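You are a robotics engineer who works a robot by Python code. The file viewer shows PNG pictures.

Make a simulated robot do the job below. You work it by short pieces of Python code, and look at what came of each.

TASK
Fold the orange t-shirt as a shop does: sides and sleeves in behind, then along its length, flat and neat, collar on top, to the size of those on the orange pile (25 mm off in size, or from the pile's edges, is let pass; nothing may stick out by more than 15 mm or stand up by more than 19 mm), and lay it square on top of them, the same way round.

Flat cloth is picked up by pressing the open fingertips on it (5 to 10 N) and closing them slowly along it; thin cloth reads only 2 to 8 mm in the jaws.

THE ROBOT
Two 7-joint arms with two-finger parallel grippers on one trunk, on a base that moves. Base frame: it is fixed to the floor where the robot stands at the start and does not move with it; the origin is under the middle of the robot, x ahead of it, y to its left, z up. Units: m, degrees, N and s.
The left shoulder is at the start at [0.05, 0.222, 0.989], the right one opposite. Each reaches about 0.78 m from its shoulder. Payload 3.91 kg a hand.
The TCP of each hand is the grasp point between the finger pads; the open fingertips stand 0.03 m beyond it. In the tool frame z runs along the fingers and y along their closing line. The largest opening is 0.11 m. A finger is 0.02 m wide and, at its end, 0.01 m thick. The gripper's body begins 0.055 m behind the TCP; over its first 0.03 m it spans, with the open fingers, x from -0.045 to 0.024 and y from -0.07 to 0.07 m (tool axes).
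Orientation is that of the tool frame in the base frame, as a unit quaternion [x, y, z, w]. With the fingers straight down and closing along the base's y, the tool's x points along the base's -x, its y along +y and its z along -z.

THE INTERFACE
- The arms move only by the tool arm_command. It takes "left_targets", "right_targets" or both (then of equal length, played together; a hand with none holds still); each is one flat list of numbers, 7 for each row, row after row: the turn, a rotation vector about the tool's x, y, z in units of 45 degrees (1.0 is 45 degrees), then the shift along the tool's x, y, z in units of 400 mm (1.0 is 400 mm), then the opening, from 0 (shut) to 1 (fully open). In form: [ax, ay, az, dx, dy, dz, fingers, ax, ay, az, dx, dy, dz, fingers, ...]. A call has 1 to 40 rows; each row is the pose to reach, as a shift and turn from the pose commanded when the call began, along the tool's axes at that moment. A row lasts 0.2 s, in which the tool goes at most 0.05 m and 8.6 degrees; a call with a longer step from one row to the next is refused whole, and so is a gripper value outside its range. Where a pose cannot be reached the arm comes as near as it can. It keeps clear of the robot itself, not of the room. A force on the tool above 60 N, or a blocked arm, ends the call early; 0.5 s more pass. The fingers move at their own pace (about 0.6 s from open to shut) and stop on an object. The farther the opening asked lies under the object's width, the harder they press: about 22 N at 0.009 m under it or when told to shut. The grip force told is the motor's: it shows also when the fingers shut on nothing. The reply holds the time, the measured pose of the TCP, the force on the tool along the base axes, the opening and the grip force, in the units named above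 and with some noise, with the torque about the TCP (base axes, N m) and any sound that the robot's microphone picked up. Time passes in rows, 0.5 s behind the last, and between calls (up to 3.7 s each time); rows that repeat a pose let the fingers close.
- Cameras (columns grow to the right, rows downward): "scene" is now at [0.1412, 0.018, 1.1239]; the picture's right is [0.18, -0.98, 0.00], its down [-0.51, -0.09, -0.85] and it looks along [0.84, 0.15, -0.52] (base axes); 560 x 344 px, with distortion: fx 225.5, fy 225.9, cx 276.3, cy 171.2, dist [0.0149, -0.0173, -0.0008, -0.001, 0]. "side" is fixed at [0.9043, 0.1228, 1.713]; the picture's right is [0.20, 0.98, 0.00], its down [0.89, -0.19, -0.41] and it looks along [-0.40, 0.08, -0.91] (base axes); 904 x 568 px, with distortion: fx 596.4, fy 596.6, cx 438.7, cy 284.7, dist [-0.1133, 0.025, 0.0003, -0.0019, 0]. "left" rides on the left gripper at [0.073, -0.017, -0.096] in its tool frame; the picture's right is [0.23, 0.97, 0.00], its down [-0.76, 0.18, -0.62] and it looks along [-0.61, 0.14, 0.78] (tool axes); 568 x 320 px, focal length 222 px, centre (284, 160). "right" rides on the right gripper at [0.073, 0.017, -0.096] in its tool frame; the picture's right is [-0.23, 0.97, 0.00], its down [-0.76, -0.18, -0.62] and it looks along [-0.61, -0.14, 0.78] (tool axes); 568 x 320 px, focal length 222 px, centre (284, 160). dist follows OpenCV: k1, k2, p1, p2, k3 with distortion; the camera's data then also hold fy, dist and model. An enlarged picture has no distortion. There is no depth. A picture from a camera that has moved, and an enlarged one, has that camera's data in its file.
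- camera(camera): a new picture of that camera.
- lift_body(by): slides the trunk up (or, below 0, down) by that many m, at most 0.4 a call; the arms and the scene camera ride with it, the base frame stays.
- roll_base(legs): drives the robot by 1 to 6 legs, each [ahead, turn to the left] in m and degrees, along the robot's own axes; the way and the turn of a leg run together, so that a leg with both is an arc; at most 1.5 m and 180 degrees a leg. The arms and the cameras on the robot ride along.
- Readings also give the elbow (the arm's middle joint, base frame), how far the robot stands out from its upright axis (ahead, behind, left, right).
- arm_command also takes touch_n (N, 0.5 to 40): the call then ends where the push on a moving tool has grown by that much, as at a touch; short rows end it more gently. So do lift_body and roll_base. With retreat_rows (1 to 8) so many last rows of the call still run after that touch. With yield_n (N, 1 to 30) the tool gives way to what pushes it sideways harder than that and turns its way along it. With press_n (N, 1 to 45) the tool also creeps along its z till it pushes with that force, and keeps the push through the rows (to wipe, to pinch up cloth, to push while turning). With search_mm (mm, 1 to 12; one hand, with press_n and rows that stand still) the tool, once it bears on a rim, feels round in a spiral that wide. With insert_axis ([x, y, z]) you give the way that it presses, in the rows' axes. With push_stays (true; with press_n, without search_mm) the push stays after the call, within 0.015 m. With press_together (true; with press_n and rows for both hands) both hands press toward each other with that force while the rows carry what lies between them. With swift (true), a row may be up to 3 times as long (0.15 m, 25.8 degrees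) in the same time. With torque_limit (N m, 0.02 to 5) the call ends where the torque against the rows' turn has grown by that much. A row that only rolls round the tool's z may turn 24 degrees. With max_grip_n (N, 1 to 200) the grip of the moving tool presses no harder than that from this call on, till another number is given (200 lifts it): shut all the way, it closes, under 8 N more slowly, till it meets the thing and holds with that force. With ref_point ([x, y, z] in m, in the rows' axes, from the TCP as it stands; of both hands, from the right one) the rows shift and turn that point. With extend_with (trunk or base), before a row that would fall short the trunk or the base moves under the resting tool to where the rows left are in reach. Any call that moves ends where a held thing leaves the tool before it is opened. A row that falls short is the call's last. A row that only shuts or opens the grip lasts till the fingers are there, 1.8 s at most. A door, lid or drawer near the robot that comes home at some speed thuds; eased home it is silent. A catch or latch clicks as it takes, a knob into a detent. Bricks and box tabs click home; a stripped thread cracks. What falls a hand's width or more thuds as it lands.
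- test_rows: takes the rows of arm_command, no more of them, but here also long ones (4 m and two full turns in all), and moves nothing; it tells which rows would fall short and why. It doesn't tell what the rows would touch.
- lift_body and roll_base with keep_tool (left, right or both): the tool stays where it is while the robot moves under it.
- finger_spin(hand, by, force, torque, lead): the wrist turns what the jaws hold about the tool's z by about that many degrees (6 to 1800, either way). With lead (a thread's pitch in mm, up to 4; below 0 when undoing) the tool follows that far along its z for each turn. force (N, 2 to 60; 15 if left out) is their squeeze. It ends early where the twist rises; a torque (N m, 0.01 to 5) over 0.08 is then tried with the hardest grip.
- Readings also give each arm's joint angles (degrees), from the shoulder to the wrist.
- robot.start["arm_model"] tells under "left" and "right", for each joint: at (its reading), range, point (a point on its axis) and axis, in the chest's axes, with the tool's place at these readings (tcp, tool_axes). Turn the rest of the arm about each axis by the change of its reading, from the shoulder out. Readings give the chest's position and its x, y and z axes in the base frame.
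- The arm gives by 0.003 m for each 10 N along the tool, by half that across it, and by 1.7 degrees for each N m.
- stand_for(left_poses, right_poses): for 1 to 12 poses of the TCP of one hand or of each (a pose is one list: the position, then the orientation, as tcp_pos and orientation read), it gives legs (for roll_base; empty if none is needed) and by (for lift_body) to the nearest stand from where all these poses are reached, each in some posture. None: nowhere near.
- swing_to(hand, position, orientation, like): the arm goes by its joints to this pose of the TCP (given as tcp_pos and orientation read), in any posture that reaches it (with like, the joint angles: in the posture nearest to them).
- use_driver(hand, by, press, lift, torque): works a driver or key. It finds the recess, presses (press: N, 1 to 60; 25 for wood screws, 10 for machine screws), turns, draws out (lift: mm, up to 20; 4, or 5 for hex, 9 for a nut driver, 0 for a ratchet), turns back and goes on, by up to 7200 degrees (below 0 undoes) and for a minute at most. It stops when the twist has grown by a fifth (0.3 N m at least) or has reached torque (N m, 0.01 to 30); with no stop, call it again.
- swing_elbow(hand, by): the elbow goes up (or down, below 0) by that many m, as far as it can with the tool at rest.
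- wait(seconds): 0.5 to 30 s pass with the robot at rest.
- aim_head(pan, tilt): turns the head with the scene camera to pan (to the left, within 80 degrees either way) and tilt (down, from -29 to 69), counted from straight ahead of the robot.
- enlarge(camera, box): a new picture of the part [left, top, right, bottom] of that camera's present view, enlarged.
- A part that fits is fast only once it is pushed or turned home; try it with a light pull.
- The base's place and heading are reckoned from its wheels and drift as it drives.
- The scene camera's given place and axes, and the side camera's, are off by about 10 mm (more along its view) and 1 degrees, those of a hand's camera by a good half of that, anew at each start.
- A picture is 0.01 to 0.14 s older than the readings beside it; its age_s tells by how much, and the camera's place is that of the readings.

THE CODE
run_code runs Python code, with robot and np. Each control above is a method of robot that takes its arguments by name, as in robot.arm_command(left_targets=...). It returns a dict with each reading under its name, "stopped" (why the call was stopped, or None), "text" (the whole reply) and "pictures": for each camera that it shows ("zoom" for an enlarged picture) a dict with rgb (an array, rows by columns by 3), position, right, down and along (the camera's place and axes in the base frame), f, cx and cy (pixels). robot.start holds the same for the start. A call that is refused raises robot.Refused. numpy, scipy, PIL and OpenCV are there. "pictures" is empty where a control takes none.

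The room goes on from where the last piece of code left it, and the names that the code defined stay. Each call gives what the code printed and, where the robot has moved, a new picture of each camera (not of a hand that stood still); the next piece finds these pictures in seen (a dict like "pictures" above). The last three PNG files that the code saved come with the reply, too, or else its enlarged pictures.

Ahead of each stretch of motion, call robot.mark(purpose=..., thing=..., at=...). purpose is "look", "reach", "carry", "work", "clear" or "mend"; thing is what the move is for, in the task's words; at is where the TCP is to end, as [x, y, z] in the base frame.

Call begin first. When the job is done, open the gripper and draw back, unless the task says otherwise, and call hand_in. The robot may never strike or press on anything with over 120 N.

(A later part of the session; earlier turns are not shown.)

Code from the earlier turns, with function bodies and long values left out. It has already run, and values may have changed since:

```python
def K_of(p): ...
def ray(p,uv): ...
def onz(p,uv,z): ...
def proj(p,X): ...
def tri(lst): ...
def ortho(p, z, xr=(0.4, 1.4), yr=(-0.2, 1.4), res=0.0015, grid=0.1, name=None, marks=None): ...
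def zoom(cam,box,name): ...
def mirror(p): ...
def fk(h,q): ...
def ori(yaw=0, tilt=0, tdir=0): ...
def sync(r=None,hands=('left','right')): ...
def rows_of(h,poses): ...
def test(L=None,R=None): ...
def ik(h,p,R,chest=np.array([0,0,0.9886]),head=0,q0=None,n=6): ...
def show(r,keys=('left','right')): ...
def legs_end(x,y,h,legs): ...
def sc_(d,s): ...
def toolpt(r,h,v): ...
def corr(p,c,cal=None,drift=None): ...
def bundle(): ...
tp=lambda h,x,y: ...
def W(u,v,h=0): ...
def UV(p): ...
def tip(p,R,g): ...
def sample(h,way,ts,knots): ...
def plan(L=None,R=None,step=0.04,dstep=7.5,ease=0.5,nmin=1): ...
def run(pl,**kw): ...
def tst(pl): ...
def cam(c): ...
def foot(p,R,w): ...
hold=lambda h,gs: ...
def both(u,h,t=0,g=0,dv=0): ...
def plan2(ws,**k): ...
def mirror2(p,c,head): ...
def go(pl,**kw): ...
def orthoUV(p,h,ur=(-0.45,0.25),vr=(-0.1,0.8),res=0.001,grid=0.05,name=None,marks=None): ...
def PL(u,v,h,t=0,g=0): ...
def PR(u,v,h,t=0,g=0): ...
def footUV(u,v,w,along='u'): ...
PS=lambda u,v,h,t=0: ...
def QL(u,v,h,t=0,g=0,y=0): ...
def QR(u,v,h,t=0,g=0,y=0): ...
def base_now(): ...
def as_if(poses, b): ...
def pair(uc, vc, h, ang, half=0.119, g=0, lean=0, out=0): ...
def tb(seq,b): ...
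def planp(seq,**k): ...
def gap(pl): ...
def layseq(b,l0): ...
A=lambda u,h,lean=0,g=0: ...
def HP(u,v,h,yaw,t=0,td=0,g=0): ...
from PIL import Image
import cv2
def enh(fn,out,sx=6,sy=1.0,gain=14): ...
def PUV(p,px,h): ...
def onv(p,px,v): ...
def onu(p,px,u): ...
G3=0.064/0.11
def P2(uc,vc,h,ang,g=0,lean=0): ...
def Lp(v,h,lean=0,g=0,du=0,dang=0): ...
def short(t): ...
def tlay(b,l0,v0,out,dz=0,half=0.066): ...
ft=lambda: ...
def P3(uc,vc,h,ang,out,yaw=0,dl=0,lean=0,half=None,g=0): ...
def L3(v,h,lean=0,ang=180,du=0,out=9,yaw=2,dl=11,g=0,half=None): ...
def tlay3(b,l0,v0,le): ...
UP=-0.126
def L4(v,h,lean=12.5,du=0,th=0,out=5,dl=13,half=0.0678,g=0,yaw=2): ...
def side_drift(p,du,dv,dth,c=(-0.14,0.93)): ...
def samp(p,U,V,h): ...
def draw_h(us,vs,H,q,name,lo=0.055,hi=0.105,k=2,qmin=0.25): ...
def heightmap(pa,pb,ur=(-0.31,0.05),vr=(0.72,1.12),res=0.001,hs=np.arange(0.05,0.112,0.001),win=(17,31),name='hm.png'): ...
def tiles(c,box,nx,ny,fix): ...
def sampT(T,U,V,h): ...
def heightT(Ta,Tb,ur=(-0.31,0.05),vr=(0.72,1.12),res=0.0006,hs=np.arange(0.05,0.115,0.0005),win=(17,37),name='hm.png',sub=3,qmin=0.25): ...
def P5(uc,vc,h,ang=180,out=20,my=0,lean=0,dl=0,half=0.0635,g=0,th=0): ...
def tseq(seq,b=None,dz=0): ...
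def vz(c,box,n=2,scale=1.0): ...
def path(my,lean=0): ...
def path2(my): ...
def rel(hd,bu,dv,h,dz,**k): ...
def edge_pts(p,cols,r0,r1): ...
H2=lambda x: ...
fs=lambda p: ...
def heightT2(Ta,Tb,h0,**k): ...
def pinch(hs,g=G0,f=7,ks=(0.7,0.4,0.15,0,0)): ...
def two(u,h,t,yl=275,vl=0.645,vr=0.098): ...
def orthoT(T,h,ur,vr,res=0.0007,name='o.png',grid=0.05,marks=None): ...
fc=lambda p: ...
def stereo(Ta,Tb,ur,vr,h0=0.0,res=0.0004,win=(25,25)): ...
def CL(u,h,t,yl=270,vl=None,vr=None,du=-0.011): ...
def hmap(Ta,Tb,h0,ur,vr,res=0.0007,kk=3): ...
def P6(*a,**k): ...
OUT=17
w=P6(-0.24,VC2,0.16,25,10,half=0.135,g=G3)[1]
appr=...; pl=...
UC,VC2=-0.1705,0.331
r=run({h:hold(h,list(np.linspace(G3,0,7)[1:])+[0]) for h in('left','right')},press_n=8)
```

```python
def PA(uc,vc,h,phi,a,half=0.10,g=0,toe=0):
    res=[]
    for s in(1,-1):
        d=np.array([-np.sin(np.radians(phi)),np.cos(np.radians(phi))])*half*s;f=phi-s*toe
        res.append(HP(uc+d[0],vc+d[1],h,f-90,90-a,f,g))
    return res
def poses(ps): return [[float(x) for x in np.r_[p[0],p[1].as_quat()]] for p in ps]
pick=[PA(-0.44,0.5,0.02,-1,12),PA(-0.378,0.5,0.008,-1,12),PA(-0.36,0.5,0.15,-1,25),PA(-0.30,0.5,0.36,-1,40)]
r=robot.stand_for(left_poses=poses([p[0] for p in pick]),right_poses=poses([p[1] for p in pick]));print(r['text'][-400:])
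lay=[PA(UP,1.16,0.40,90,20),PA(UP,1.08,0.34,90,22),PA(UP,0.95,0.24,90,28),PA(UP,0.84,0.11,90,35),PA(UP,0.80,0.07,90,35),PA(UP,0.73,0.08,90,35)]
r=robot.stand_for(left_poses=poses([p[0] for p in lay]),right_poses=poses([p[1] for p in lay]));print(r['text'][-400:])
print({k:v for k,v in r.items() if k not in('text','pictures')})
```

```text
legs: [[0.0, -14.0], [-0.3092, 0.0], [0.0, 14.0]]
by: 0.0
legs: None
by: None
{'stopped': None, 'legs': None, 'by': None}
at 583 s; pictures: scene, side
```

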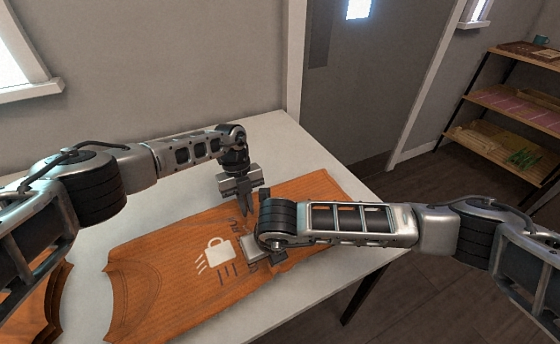

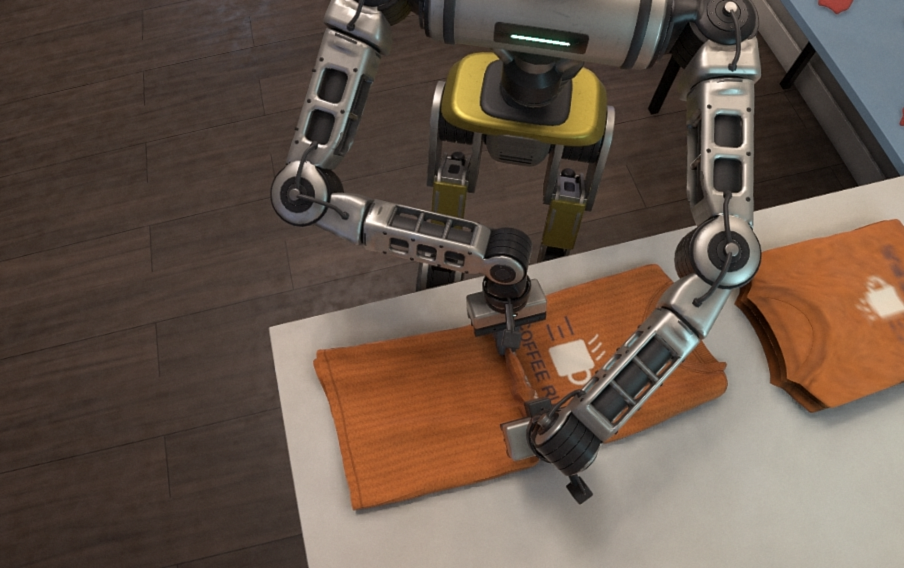

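```python
AM=robot.start['arm_model']
robot.mark(purpose='work',thing='orange t-shirt',at=[float(x) for x in W(-0.47,0.58,0.41)])
HF=0.0642
lift=[P6(UC,VC2,0.05,-1,OUT,half=HF),P6(UC,VC2,0.2,-1,OUT,half=HF),P6(UC,VC2,0.345,-1,OUT,half=HF),P6(UC-0.005,VC2,0.385,8,OUT,half=HF),P6(-0.20,0.32,0.392,36,OUT,half=HF),P6(-0.228,0.299,0.39,64,OUT,half=HF)]
pl=planp(lift,step=0.026,dstep=5);print(len(pl['left']),gap(pl));r=go(pl)
if r and not r['stopped']:
    sync(r);ft()
    b=base_now();legs=[[-0.28,float(-1-b[2])]];print(legs_end(*b,legs))
    r=robot.roll_base(legs=legs);show(r);sync(r);print(base_now());ft()
z1=corr(zoom('scene',[130,20,430,290],'a.png'),'scene');z2=fs(zoom('side',[420,20,760,270],'b.png'))
Image.fromarray(z1['rgb']).resize((1120,688),Image.LANCZOS).save('a.png')
```

```text
29 0.06468771320536126
t 589.3 stopped: None | base [0.2708, 0.4195, -23.6] chest [0.274, 0.4214, 1.1696]
  left [0.682, 0.3245, 1.191] F [0.3, -2.4, 1.1] w 0.0073 g 8.1 q [123.9, 34.0, -96.3, 94.9, -52.8, 85.2, 151.6]
  right [0.6247, 0.1901, 1.1919] F [-0.3, -0.2, -0.3] w 0.0069 g 8.5 q [102.5, 30.1, -67.0, 94.1, -69.8, 101.9, -17.6]
   ["left joints allow a turn about the tool's z of: [330.0, -50.0]", "right joints allow a turn about the tool's z of: [230.0, -150.0]", 'stops so far: 2']
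[array([-0.2   ,  0.3585,  0.3853]), array([-0.2537,  0.2416,  0.3862])]
[-0.8718  0.5387 -1.    ]
t 591.5 stopped: None | base [0.001, 0.4726, 0.9] chest [-0.001, 0.4763, 1.1696]
  left [0.4101, 0.5577, 1.1907] F [0.8, -2.2, 1.6] w 0.0073 g 7.2 q [123.9, 33.8, -96.3, 94.8, -52.7, 85.2, 152.0]
  right [0.4143, 0.4121, 1.1913] F [0.2, 0.3, -0.4] w 0.0069 g 9.1 q [102.4, 30.2, -67.0, 94.2, -69.9, 101.9, -17.6]
[-0.8744  0.5385 -0.8   ]
[array([-0.4613,  0.5989,  0.385 ]), array([-0.461 ,  0.4706,  0.3856])]
at 592 s; pictures: scene, right, left, side, b.png, a.png
```

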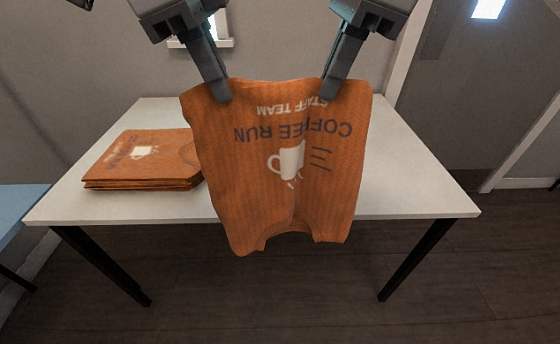

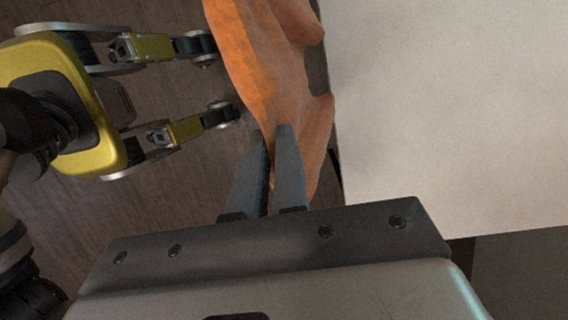

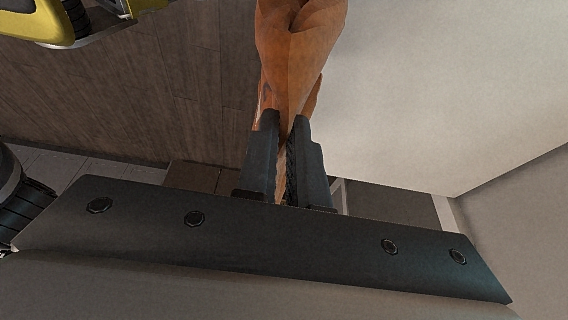

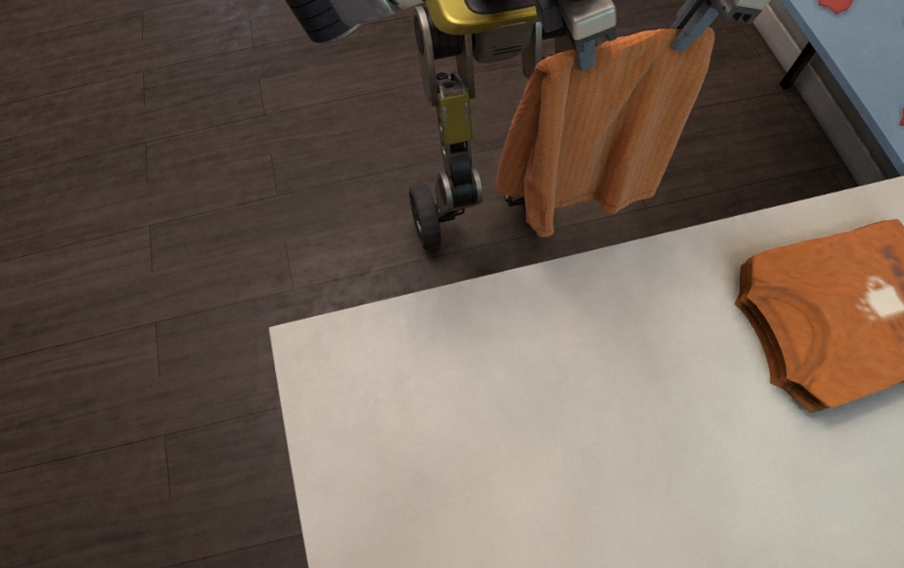

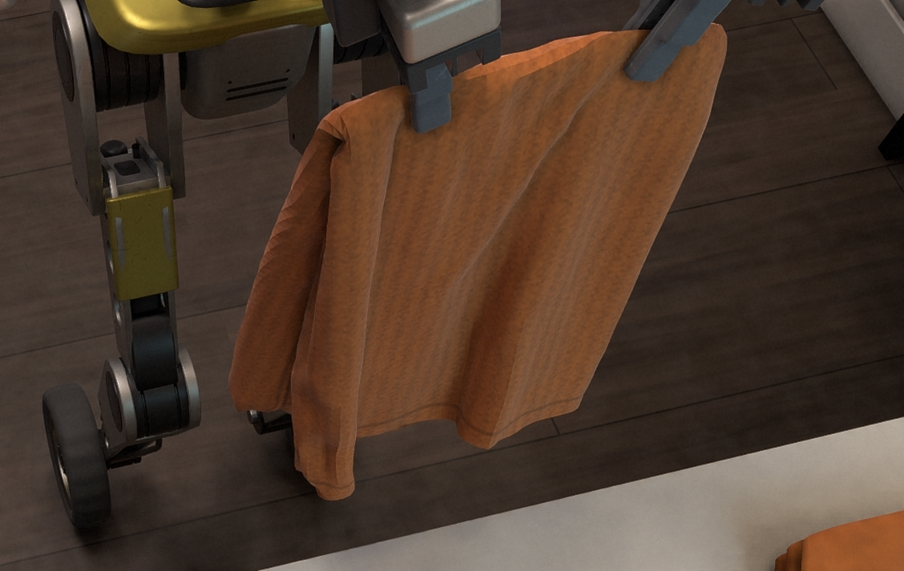

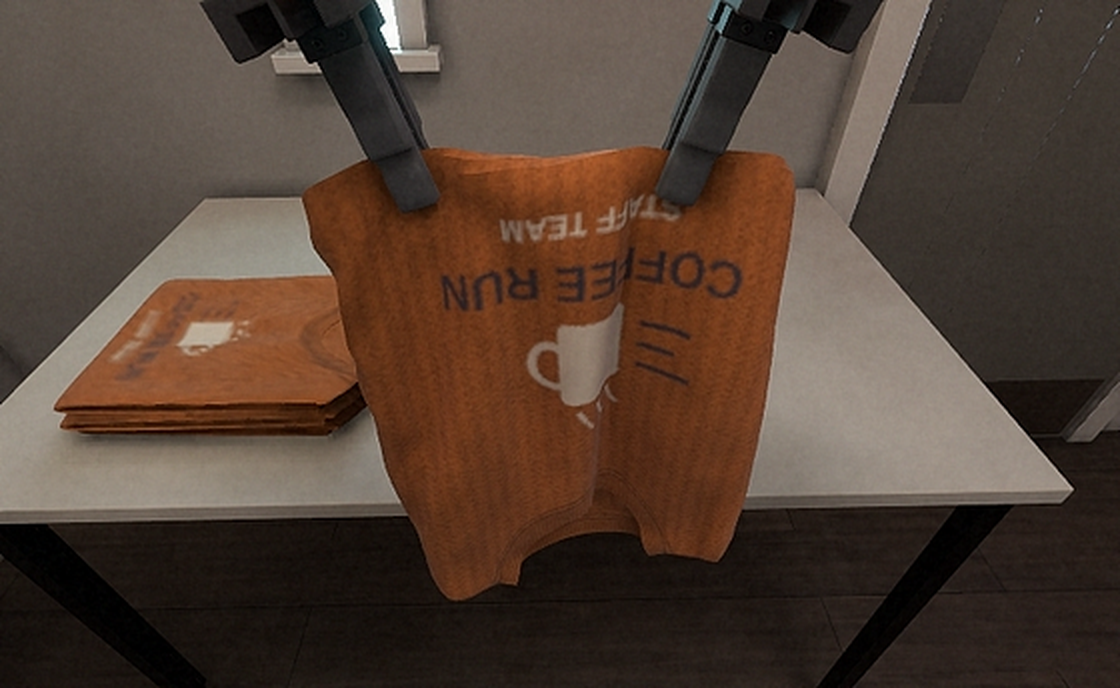

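```python
z2=fs(zoom('side',[480,130,680,250],'b.png'))
zr=corr(robot.enlarge(camera='right',box=[190,0,390,215])['pictures']['zoom'],'right');Image.fromarray(np.clip(zr['rgb']*1.3,0,255).astype(np.uint8)).resize((1136,640),Image.LANCZOS).save('c.png')
zl=corr(robot.enlarge(camera='left',box=[200,0,380,150])['pictures']['zoom'],'left');Image.fromarray(np.clip(zl['rgb']*1.3,0,255).astype(np.uint8)).resize((1136,640),Image.LANCZOS).save('a.png')
print(z1['rgb'].shape)
for nm,px in [('Lsh',(448,598)),('Ltip',(518,583)),('Rtip',(648,555)),('Rsh',(722,558))]:
    p=H2(px);print(nm,[PUV(z1,p,h) for h in(0.05,0.07)])
```

```text
(344, 560, 3)
Lsh [array([-0.506,  0.626,  0.05 ]), array([-0.516,  0.623,  0.07 ])]
Ltip [array([-0.495,  0.567,  0.05 ]), array([-0.506,  0.566,  0.07 ])]
Rtip [array([-0.473,  0.45 ,  0.05 ]), array([-0.485,  0.454,  0.07 ])]
Rsh [array([-0.479,  0.385,  0.05 ]), array([-0.49 ,  0.392,  0.07 ])]
at 594 s; pictures: b.png, c.png, a.png
```

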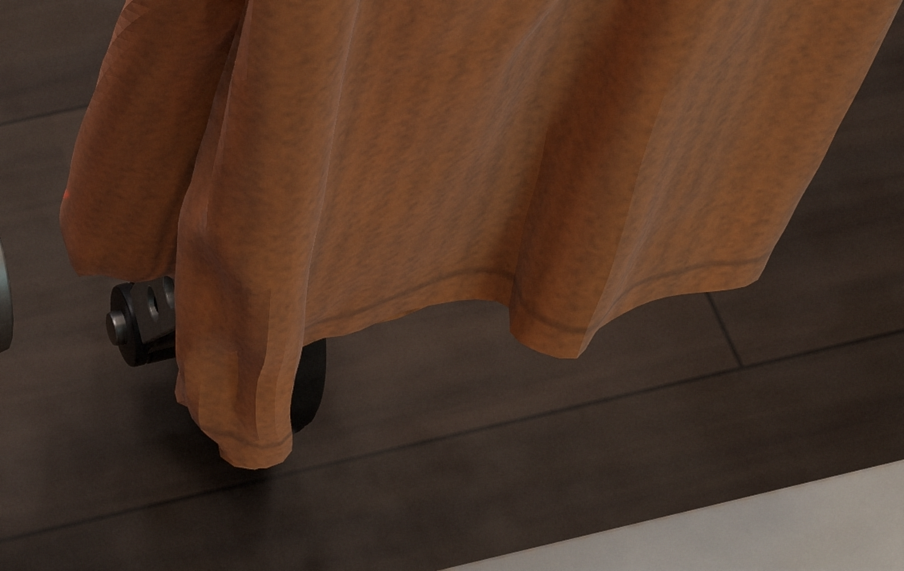

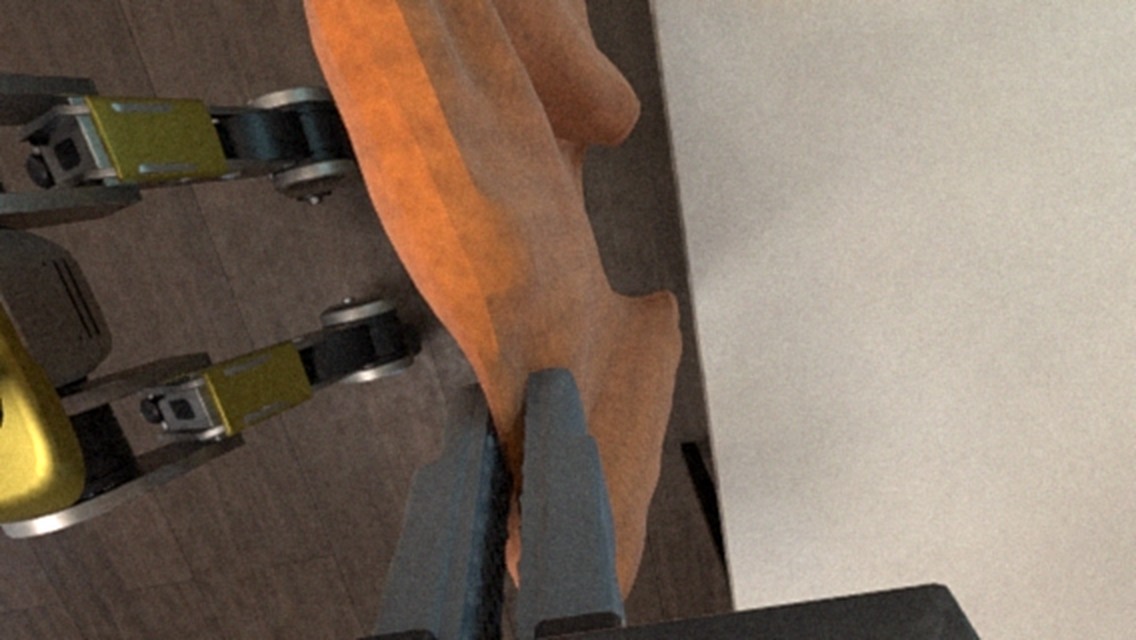

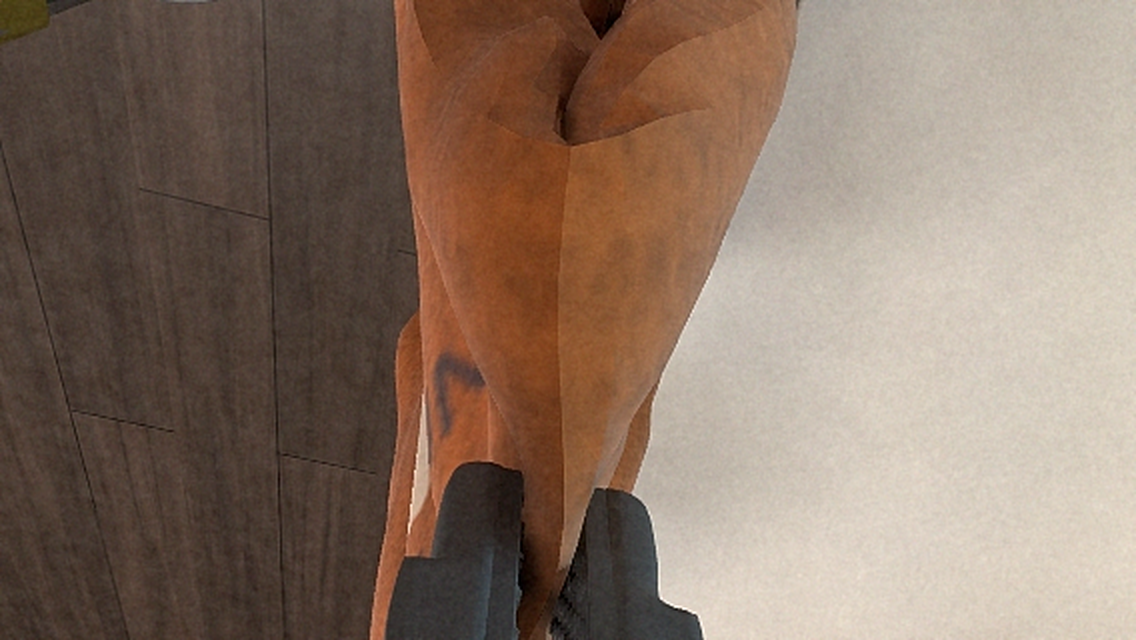

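```python
ze=fc(robot.enlarge(camera='scene',box=[60,190,200,260])['pictures']['zoom']);ze2=fc(robot.enlarge(camera='scene',box=[365,185,480,245])['pictures']['zoom'])
def edge_u(z,cols):
    g=cv2.GaussianBlur(z['rgb'].astype(np.float32).mean(2),(0,0),1.0);out=[]
    for c in cols:
        col=g[:,c-6:c+7].mean(1);d=np.diff(col);k=np.argmin(d[40:-20])+40      # lower edge of the rim (to dark floor)
        k2=np.argmin(d[k-40:k-6])+k-40                                          # top edge of the rim
        out.append(PUV(z,(c,k2+1),0.002))
    return out
print(edge_u(ze,[150,400]),edge_u(ze2,[100,300]))
VC=0.535
ws=[P6(-0.462,VC,0.25,89,OUT,half=HF),P6(-0.46,VC,0.13,89,OUT,half=HF),P6(-0.43,VC,0.072,89,OUT,0,5,half=HF),P6(-0.37,VC,0.052,89,OUT,0,12,half=HF),P6(-0.335,VC,0.048,89,OUT,0,14,half=HF)]
pl=planp(ws,step=0.028,dstep=5);print(gap(pl),len(pl['left']));tst(pl)
```

```text
[array([-0.364,  1.027,  0.002]), array([-0.368,  0.855,  0.002])] [array([-0.381,  0.236,  0.002]), array([-0.385,  0.123,  0.002])]
0.06724960134726579 17
every row is in reach
at 594 s; pictures: scene, side, 1126_zoom.png, 1127_zoom.png
```

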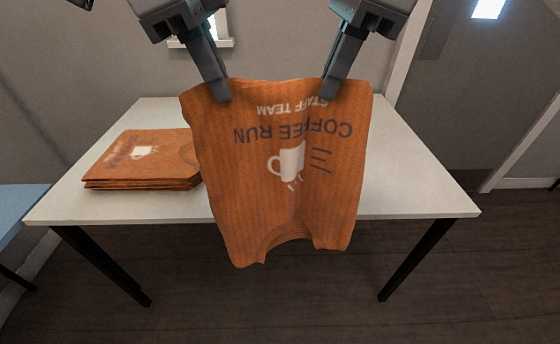

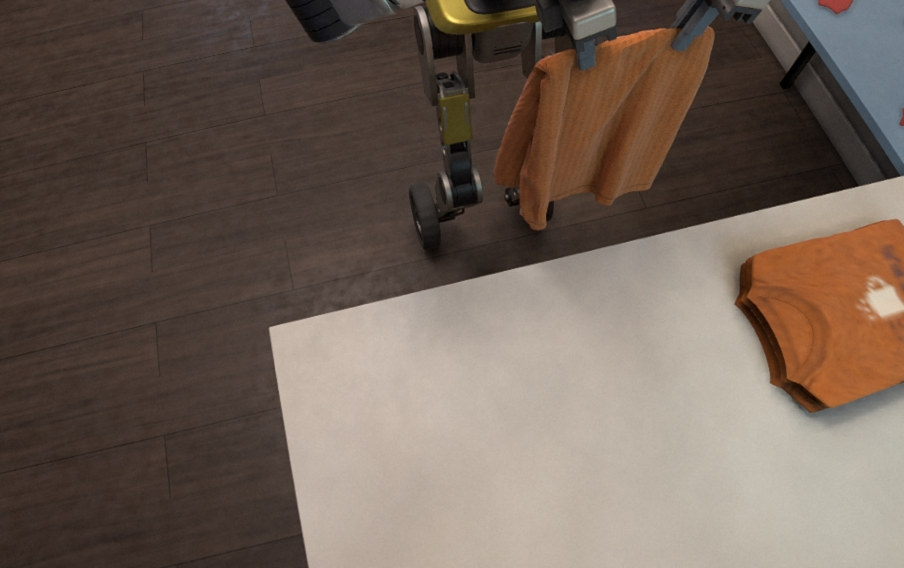

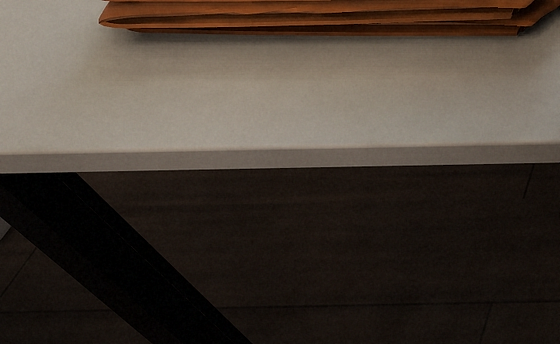

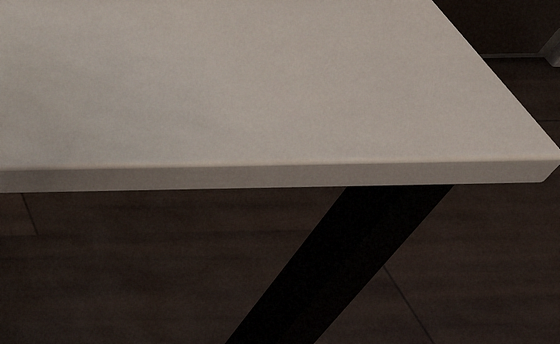

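```python
import linecache, inspect
keys=[k for k in linecache.cache if k.startswith('code')]
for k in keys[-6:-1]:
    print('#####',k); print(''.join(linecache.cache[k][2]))
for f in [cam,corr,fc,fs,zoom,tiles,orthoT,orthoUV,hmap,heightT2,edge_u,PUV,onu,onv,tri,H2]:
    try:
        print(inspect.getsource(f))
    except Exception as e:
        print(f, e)
ft(); print(base_now())
for h in pl: print(h,len(pl[h]),[np.round(UV(p[0]+p[1].apply([0,0,0.03])),3) for p in pl[h]][::3])
```

```text
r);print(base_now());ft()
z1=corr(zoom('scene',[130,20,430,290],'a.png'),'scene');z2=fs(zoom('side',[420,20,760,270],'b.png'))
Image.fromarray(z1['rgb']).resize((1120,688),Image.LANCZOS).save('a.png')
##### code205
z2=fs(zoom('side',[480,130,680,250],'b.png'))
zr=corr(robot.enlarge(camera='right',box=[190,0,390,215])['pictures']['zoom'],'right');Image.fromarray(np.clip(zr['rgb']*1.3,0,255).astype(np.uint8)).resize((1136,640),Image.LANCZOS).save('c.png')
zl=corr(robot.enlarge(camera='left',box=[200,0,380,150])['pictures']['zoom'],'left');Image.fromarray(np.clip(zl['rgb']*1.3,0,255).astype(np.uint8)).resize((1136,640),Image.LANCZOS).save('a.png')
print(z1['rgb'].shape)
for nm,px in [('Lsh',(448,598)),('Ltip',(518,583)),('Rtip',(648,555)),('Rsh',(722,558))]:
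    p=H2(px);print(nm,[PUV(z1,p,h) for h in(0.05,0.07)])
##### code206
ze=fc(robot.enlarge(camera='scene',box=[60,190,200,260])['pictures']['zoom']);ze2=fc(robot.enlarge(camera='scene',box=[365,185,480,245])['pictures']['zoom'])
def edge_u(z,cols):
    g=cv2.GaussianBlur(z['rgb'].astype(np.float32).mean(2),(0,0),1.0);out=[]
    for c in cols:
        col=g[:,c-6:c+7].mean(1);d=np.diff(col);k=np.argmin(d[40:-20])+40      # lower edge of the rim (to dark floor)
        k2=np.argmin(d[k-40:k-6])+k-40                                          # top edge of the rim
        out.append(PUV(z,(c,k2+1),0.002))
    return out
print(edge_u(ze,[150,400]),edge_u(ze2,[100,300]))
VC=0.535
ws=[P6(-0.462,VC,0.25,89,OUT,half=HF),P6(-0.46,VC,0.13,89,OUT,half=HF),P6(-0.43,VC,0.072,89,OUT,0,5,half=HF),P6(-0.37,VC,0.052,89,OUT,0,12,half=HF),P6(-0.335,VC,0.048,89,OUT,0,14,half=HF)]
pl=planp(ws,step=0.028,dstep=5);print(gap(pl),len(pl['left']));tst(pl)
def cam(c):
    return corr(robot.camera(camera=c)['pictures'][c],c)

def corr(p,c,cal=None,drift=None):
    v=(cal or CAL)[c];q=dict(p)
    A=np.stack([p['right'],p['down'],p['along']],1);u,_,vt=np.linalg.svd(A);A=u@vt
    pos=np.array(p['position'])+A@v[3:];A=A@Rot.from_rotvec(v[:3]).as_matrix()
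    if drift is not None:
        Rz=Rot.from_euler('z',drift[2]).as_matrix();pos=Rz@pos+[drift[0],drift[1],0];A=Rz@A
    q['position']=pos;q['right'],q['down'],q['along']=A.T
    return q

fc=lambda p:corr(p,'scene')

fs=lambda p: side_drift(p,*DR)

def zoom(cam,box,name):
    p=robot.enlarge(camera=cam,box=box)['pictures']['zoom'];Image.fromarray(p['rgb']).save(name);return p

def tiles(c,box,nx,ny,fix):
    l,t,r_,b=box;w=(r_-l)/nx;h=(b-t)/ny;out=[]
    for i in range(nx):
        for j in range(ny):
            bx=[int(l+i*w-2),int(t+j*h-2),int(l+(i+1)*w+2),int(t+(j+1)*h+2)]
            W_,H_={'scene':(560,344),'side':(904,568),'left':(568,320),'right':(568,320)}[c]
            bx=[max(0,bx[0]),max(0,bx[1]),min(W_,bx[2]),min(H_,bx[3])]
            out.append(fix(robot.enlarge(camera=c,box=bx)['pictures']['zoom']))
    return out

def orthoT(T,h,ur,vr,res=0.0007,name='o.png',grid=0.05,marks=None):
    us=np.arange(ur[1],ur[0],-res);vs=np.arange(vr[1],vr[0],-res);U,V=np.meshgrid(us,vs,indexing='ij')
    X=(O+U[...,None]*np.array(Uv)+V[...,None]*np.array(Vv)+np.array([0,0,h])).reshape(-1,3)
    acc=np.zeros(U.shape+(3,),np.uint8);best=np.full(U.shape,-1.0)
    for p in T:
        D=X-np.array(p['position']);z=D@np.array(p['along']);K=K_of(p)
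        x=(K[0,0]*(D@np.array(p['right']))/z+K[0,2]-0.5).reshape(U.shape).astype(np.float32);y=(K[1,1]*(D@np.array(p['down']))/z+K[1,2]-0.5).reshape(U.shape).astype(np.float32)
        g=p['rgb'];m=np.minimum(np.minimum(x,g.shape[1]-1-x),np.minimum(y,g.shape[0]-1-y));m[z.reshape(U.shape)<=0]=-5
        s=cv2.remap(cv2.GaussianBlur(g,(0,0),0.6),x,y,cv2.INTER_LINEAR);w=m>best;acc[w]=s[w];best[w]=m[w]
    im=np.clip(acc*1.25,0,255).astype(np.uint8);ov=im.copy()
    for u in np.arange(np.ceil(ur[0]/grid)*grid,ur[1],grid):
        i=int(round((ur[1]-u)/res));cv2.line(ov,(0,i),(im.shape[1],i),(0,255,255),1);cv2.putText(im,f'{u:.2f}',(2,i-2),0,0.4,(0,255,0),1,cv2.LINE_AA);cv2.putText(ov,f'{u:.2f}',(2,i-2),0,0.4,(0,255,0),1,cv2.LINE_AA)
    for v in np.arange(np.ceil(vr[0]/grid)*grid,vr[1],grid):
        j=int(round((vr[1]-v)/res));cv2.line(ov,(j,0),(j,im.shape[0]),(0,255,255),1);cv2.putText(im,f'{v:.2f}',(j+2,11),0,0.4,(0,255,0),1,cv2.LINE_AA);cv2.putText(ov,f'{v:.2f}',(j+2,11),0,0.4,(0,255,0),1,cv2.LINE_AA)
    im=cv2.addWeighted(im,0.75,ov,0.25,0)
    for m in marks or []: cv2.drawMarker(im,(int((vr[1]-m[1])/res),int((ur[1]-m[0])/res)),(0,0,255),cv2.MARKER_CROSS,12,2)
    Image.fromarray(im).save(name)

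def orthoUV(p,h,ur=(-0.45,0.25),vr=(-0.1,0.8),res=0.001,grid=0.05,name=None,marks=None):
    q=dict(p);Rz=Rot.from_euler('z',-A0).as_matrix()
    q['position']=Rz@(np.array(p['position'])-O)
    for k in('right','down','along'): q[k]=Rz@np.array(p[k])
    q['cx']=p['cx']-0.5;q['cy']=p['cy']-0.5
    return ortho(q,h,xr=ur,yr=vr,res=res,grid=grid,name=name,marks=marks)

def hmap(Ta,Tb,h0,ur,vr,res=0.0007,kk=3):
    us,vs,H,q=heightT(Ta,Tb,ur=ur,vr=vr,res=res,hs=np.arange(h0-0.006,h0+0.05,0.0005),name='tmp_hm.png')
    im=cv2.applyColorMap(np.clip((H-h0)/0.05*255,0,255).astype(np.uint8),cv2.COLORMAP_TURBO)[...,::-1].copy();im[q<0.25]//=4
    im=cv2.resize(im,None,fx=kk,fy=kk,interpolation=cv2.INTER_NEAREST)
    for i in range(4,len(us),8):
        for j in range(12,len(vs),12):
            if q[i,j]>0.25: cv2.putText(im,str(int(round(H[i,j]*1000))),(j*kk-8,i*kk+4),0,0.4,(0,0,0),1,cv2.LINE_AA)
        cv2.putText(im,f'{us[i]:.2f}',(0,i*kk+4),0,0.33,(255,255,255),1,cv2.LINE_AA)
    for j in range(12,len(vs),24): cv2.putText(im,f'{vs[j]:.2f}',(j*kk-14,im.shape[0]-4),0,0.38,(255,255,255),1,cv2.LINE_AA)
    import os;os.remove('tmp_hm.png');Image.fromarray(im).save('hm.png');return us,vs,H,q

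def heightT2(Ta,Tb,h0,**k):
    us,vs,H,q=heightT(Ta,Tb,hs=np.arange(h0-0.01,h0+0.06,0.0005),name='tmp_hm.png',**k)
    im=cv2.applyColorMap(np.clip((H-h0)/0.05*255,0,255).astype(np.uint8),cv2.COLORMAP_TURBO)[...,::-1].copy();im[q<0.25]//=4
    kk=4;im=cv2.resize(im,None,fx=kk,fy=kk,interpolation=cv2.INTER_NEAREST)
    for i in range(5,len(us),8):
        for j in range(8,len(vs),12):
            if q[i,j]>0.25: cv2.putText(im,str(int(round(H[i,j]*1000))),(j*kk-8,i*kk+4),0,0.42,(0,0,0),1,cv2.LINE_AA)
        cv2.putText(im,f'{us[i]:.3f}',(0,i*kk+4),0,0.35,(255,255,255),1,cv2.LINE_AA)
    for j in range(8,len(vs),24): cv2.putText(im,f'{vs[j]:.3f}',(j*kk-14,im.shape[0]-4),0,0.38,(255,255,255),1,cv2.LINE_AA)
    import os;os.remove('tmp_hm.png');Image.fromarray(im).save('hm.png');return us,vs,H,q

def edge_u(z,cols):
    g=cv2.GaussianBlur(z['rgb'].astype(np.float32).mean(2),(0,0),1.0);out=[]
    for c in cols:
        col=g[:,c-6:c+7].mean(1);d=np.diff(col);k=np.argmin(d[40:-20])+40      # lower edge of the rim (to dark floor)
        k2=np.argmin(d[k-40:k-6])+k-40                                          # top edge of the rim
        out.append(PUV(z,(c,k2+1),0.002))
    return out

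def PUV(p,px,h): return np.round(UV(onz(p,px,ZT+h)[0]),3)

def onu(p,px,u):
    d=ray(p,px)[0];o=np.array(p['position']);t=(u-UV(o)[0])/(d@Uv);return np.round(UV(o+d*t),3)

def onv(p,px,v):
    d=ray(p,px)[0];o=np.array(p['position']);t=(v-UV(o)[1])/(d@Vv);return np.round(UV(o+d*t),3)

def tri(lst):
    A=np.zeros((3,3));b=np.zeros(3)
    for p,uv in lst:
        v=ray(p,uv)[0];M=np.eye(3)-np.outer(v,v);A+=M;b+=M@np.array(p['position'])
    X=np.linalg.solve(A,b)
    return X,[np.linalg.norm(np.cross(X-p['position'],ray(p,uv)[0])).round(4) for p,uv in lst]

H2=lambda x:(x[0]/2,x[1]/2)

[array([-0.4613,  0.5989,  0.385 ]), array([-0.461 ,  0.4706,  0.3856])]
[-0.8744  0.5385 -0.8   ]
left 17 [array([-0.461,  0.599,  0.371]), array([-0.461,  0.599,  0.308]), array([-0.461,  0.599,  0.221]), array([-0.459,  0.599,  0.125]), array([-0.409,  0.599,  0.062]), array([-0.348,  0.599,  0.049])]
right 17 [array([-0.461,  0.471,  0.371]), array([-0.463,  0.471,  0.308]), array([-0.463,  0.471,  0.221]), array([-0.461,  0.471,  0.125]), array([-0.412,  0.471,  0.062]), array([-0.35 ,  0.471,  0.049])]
at 594 s; pictures: none, as the robot has not moved
```

```python
from PIL import Image
for c in ['scene','side']:
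    r=robot.camera(camera=c)
    Image.fromarray(r['pictures'][c]['rgb']).save(f'{c}_now.png')
```

```text
at 594 s; pictures: scene_now.png, side_now.png
```

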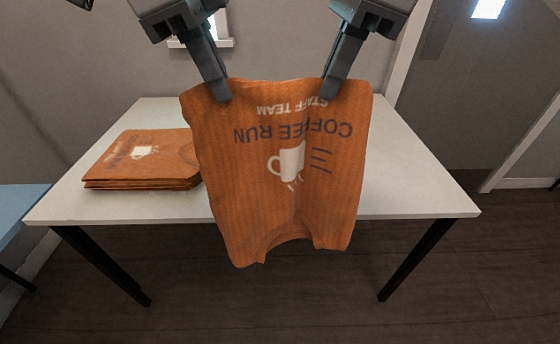

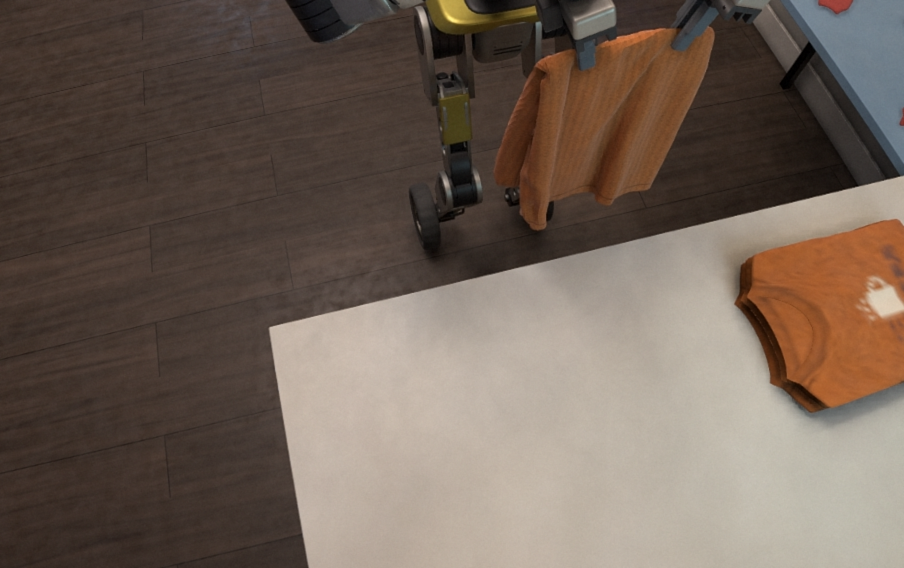

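```python
robot.mark(purpose='work',thing='orange t-shirt',at=[float(x) for x in W(-0.15,VC+HF,0.075)])
r=go(pl)
if r and not r['stopped']:
    r=robot.roll_base(legs=[[0.185,0]]);show(r);sync(r);print(base_now());ft()
z1=corr(zoom('scene',[150,100,410,344],'a.png'),'scene');z2=fs(zoom('side',[440,170,720,450],'b.png'))
```

```text
t 598.8 stopped: None | base [0.0005, 0.4726, 0.9] chest [-0.0013, 0.4762, 1.1699]
  left [0.545, 0.5615, 0.8527] F [1.1, -0.5, 1.1] w 0.0073 g 7.4 q [80.4, 9.0, -105.5, 38.2, -60.1, 76.6, 114.9]
  right [0.5469, 0.4169, 0.8525] F [0.2, 1.0, -0.7] w 0.0073 g 8.3 q [72.3, 8.4, -80.5, 37.8, -84.3, 84.0, -61.5]
   ["left joints allow a turn about the tool's z of: [290.0, -60.0]", "right joints allow a turn about the tool's z of: [230.0, -110.0]", 'stops so far: 2']
t 600.8 stopped: None | base [0.1928, 0.4771, 1.0] chest [0.1902, 0.4792, 1.1699]
  left [0.7367, 0.5637, 0.8528] F [0.5, -0.3, 0.8] w 0.0073 g 6.9 q [80.4, 9.0, -105.5, 38.2, -60.2, 76.5, 114.9]
  right [0.7388, 0.4184, 0.8526] F [0.4, -0.1, 0.1] w 0.0069 g 9.4 q [72.3, 8.5, -80.5, 37.8, -84.3, 84.0, -61.6]
[-0.6832  0.5357 -0.7   ]
[array([-0.1415,  0.5952,  0.048 ]), array([-0.1433,  0.4676,  0.0477])]
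at 601 s; pictures: scene, right, left, side, a.png, b.png
```

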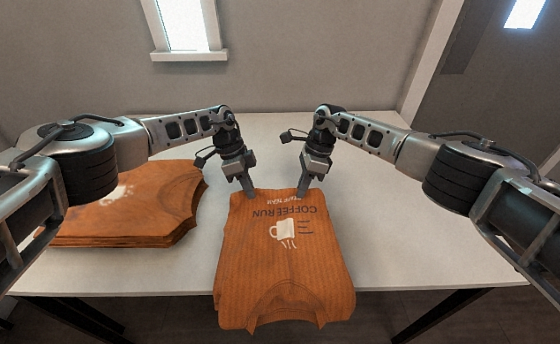

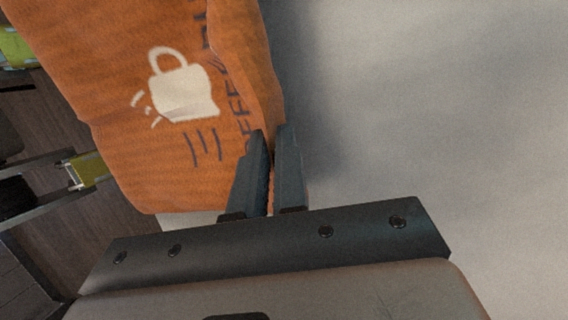

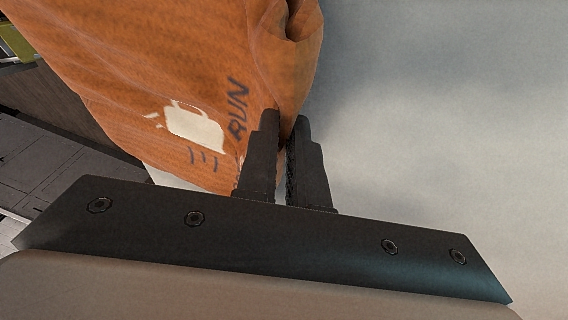

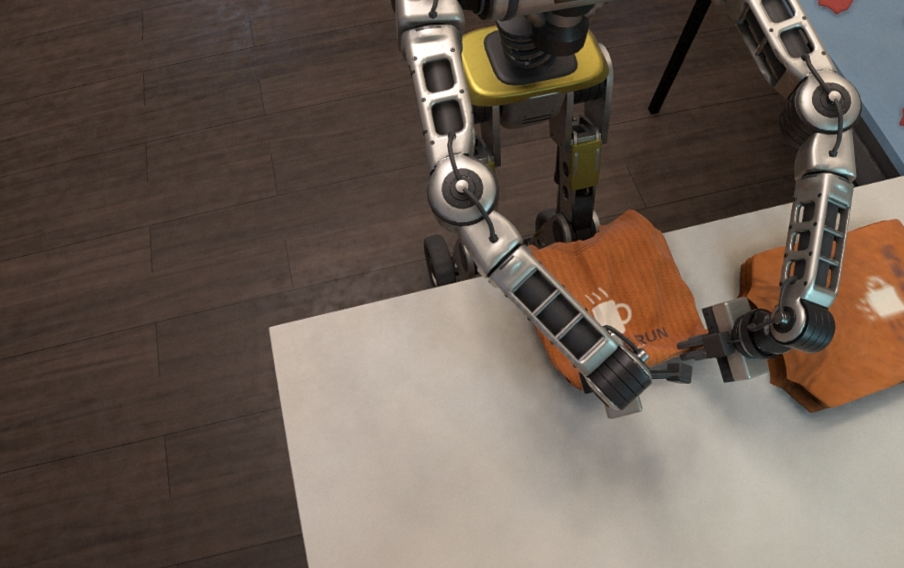

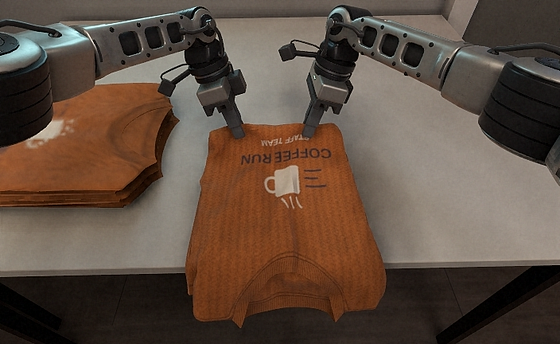

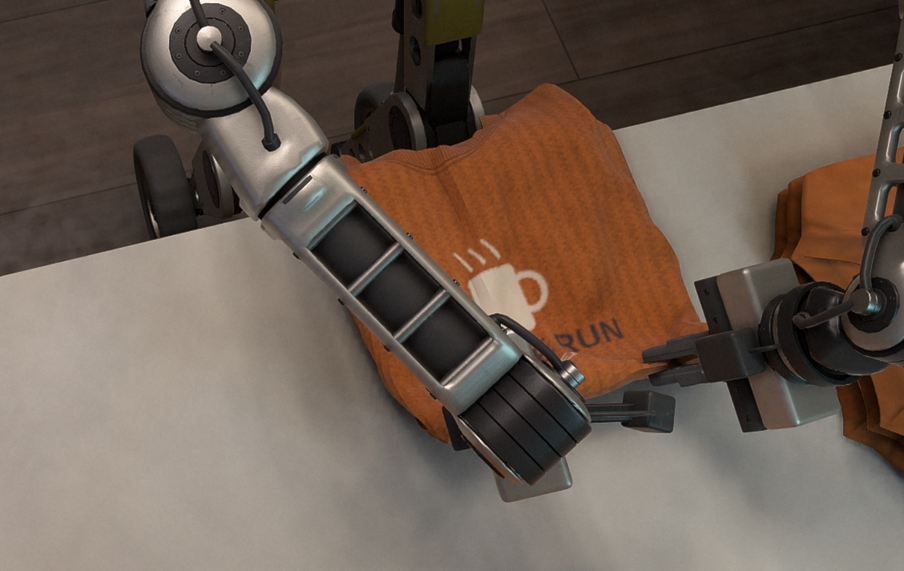

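```python
Tc=tiles('scene',[195,175,375,344],2,3,fc)
Ts=tiles('side',[500,195,730,410],2,3,fs)
orthoT(Tc,0.022,(-0.50,-0.08),(0.32,0.75),res=0.0005,name='a.png')
orthoT(Ts,0.022,(-0.50,-0.08),(0.32,0.75),res=0.0005,name='b.png')
us,vs,H,q=hmap(Ts,Tc,0.0,(-0.48,-0.10),(0.36,0.72))
```

```text
at 601 s; pictures: a.png, b.png, hm.png
```

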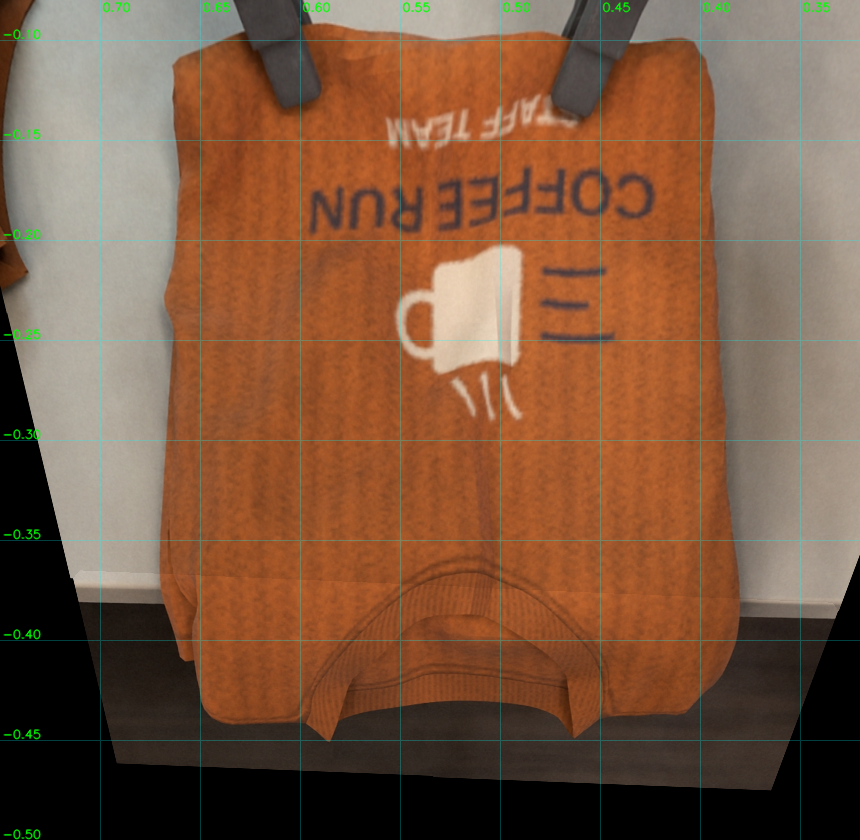

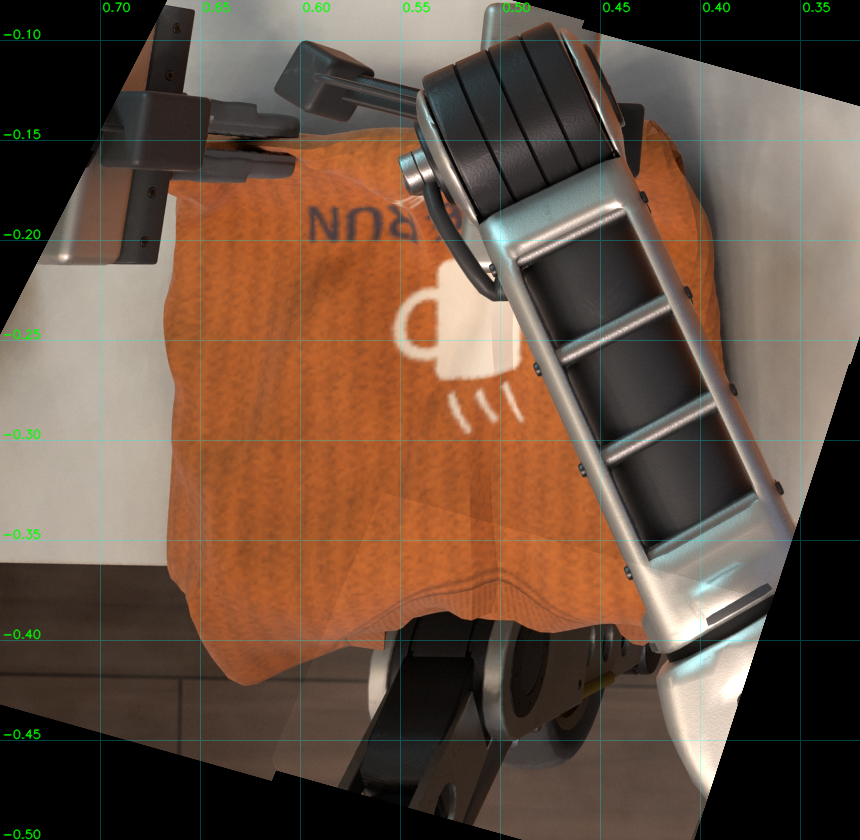

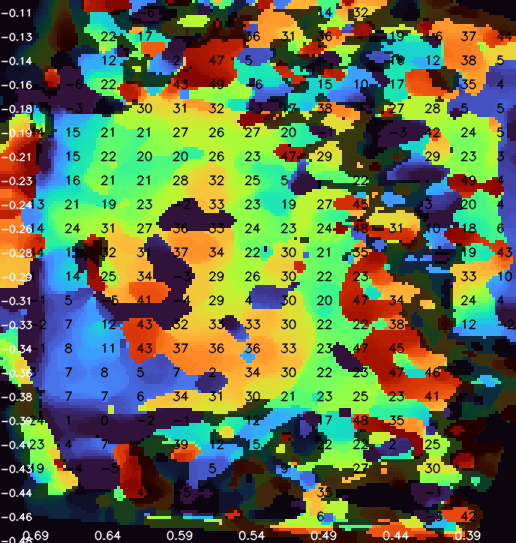

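```python
def big(c,box,name,gain=1.35,size=None):
    p=robot.enlarge(camera=c,box=box)['pictures']['zoom']
    im=Image.fromarray(np.clip(p['rgb']*gain,0,255).astype(np.uint8))
    if c!='side': im=im.resize((im.width*2,im.height*2),Image.LANCZOS)
    im.save(name)
    return fs(p) if c=='side' else corr(p,c)
za=big('scene',[200,275,370,344],'a.png',1.6)
zb=big('right',[0,0,260,230],'b.png',1.3)
zc=big('left',[0,0,260,200],'c.png',1.3)
print([np.round(UV(z['position']),3) for z in (za,zb,zc)], np.round(UV(Ts[0]['position']),3))
```

```text
[array([-0.553,  0.539,  0.514]), array([-0.082,  0.507,  0.187]), array([-0.128,  0.699,  0.147])] [0.013 0.153 0.936]
at 601 s; pictures: a.png, b.png, c.png
```

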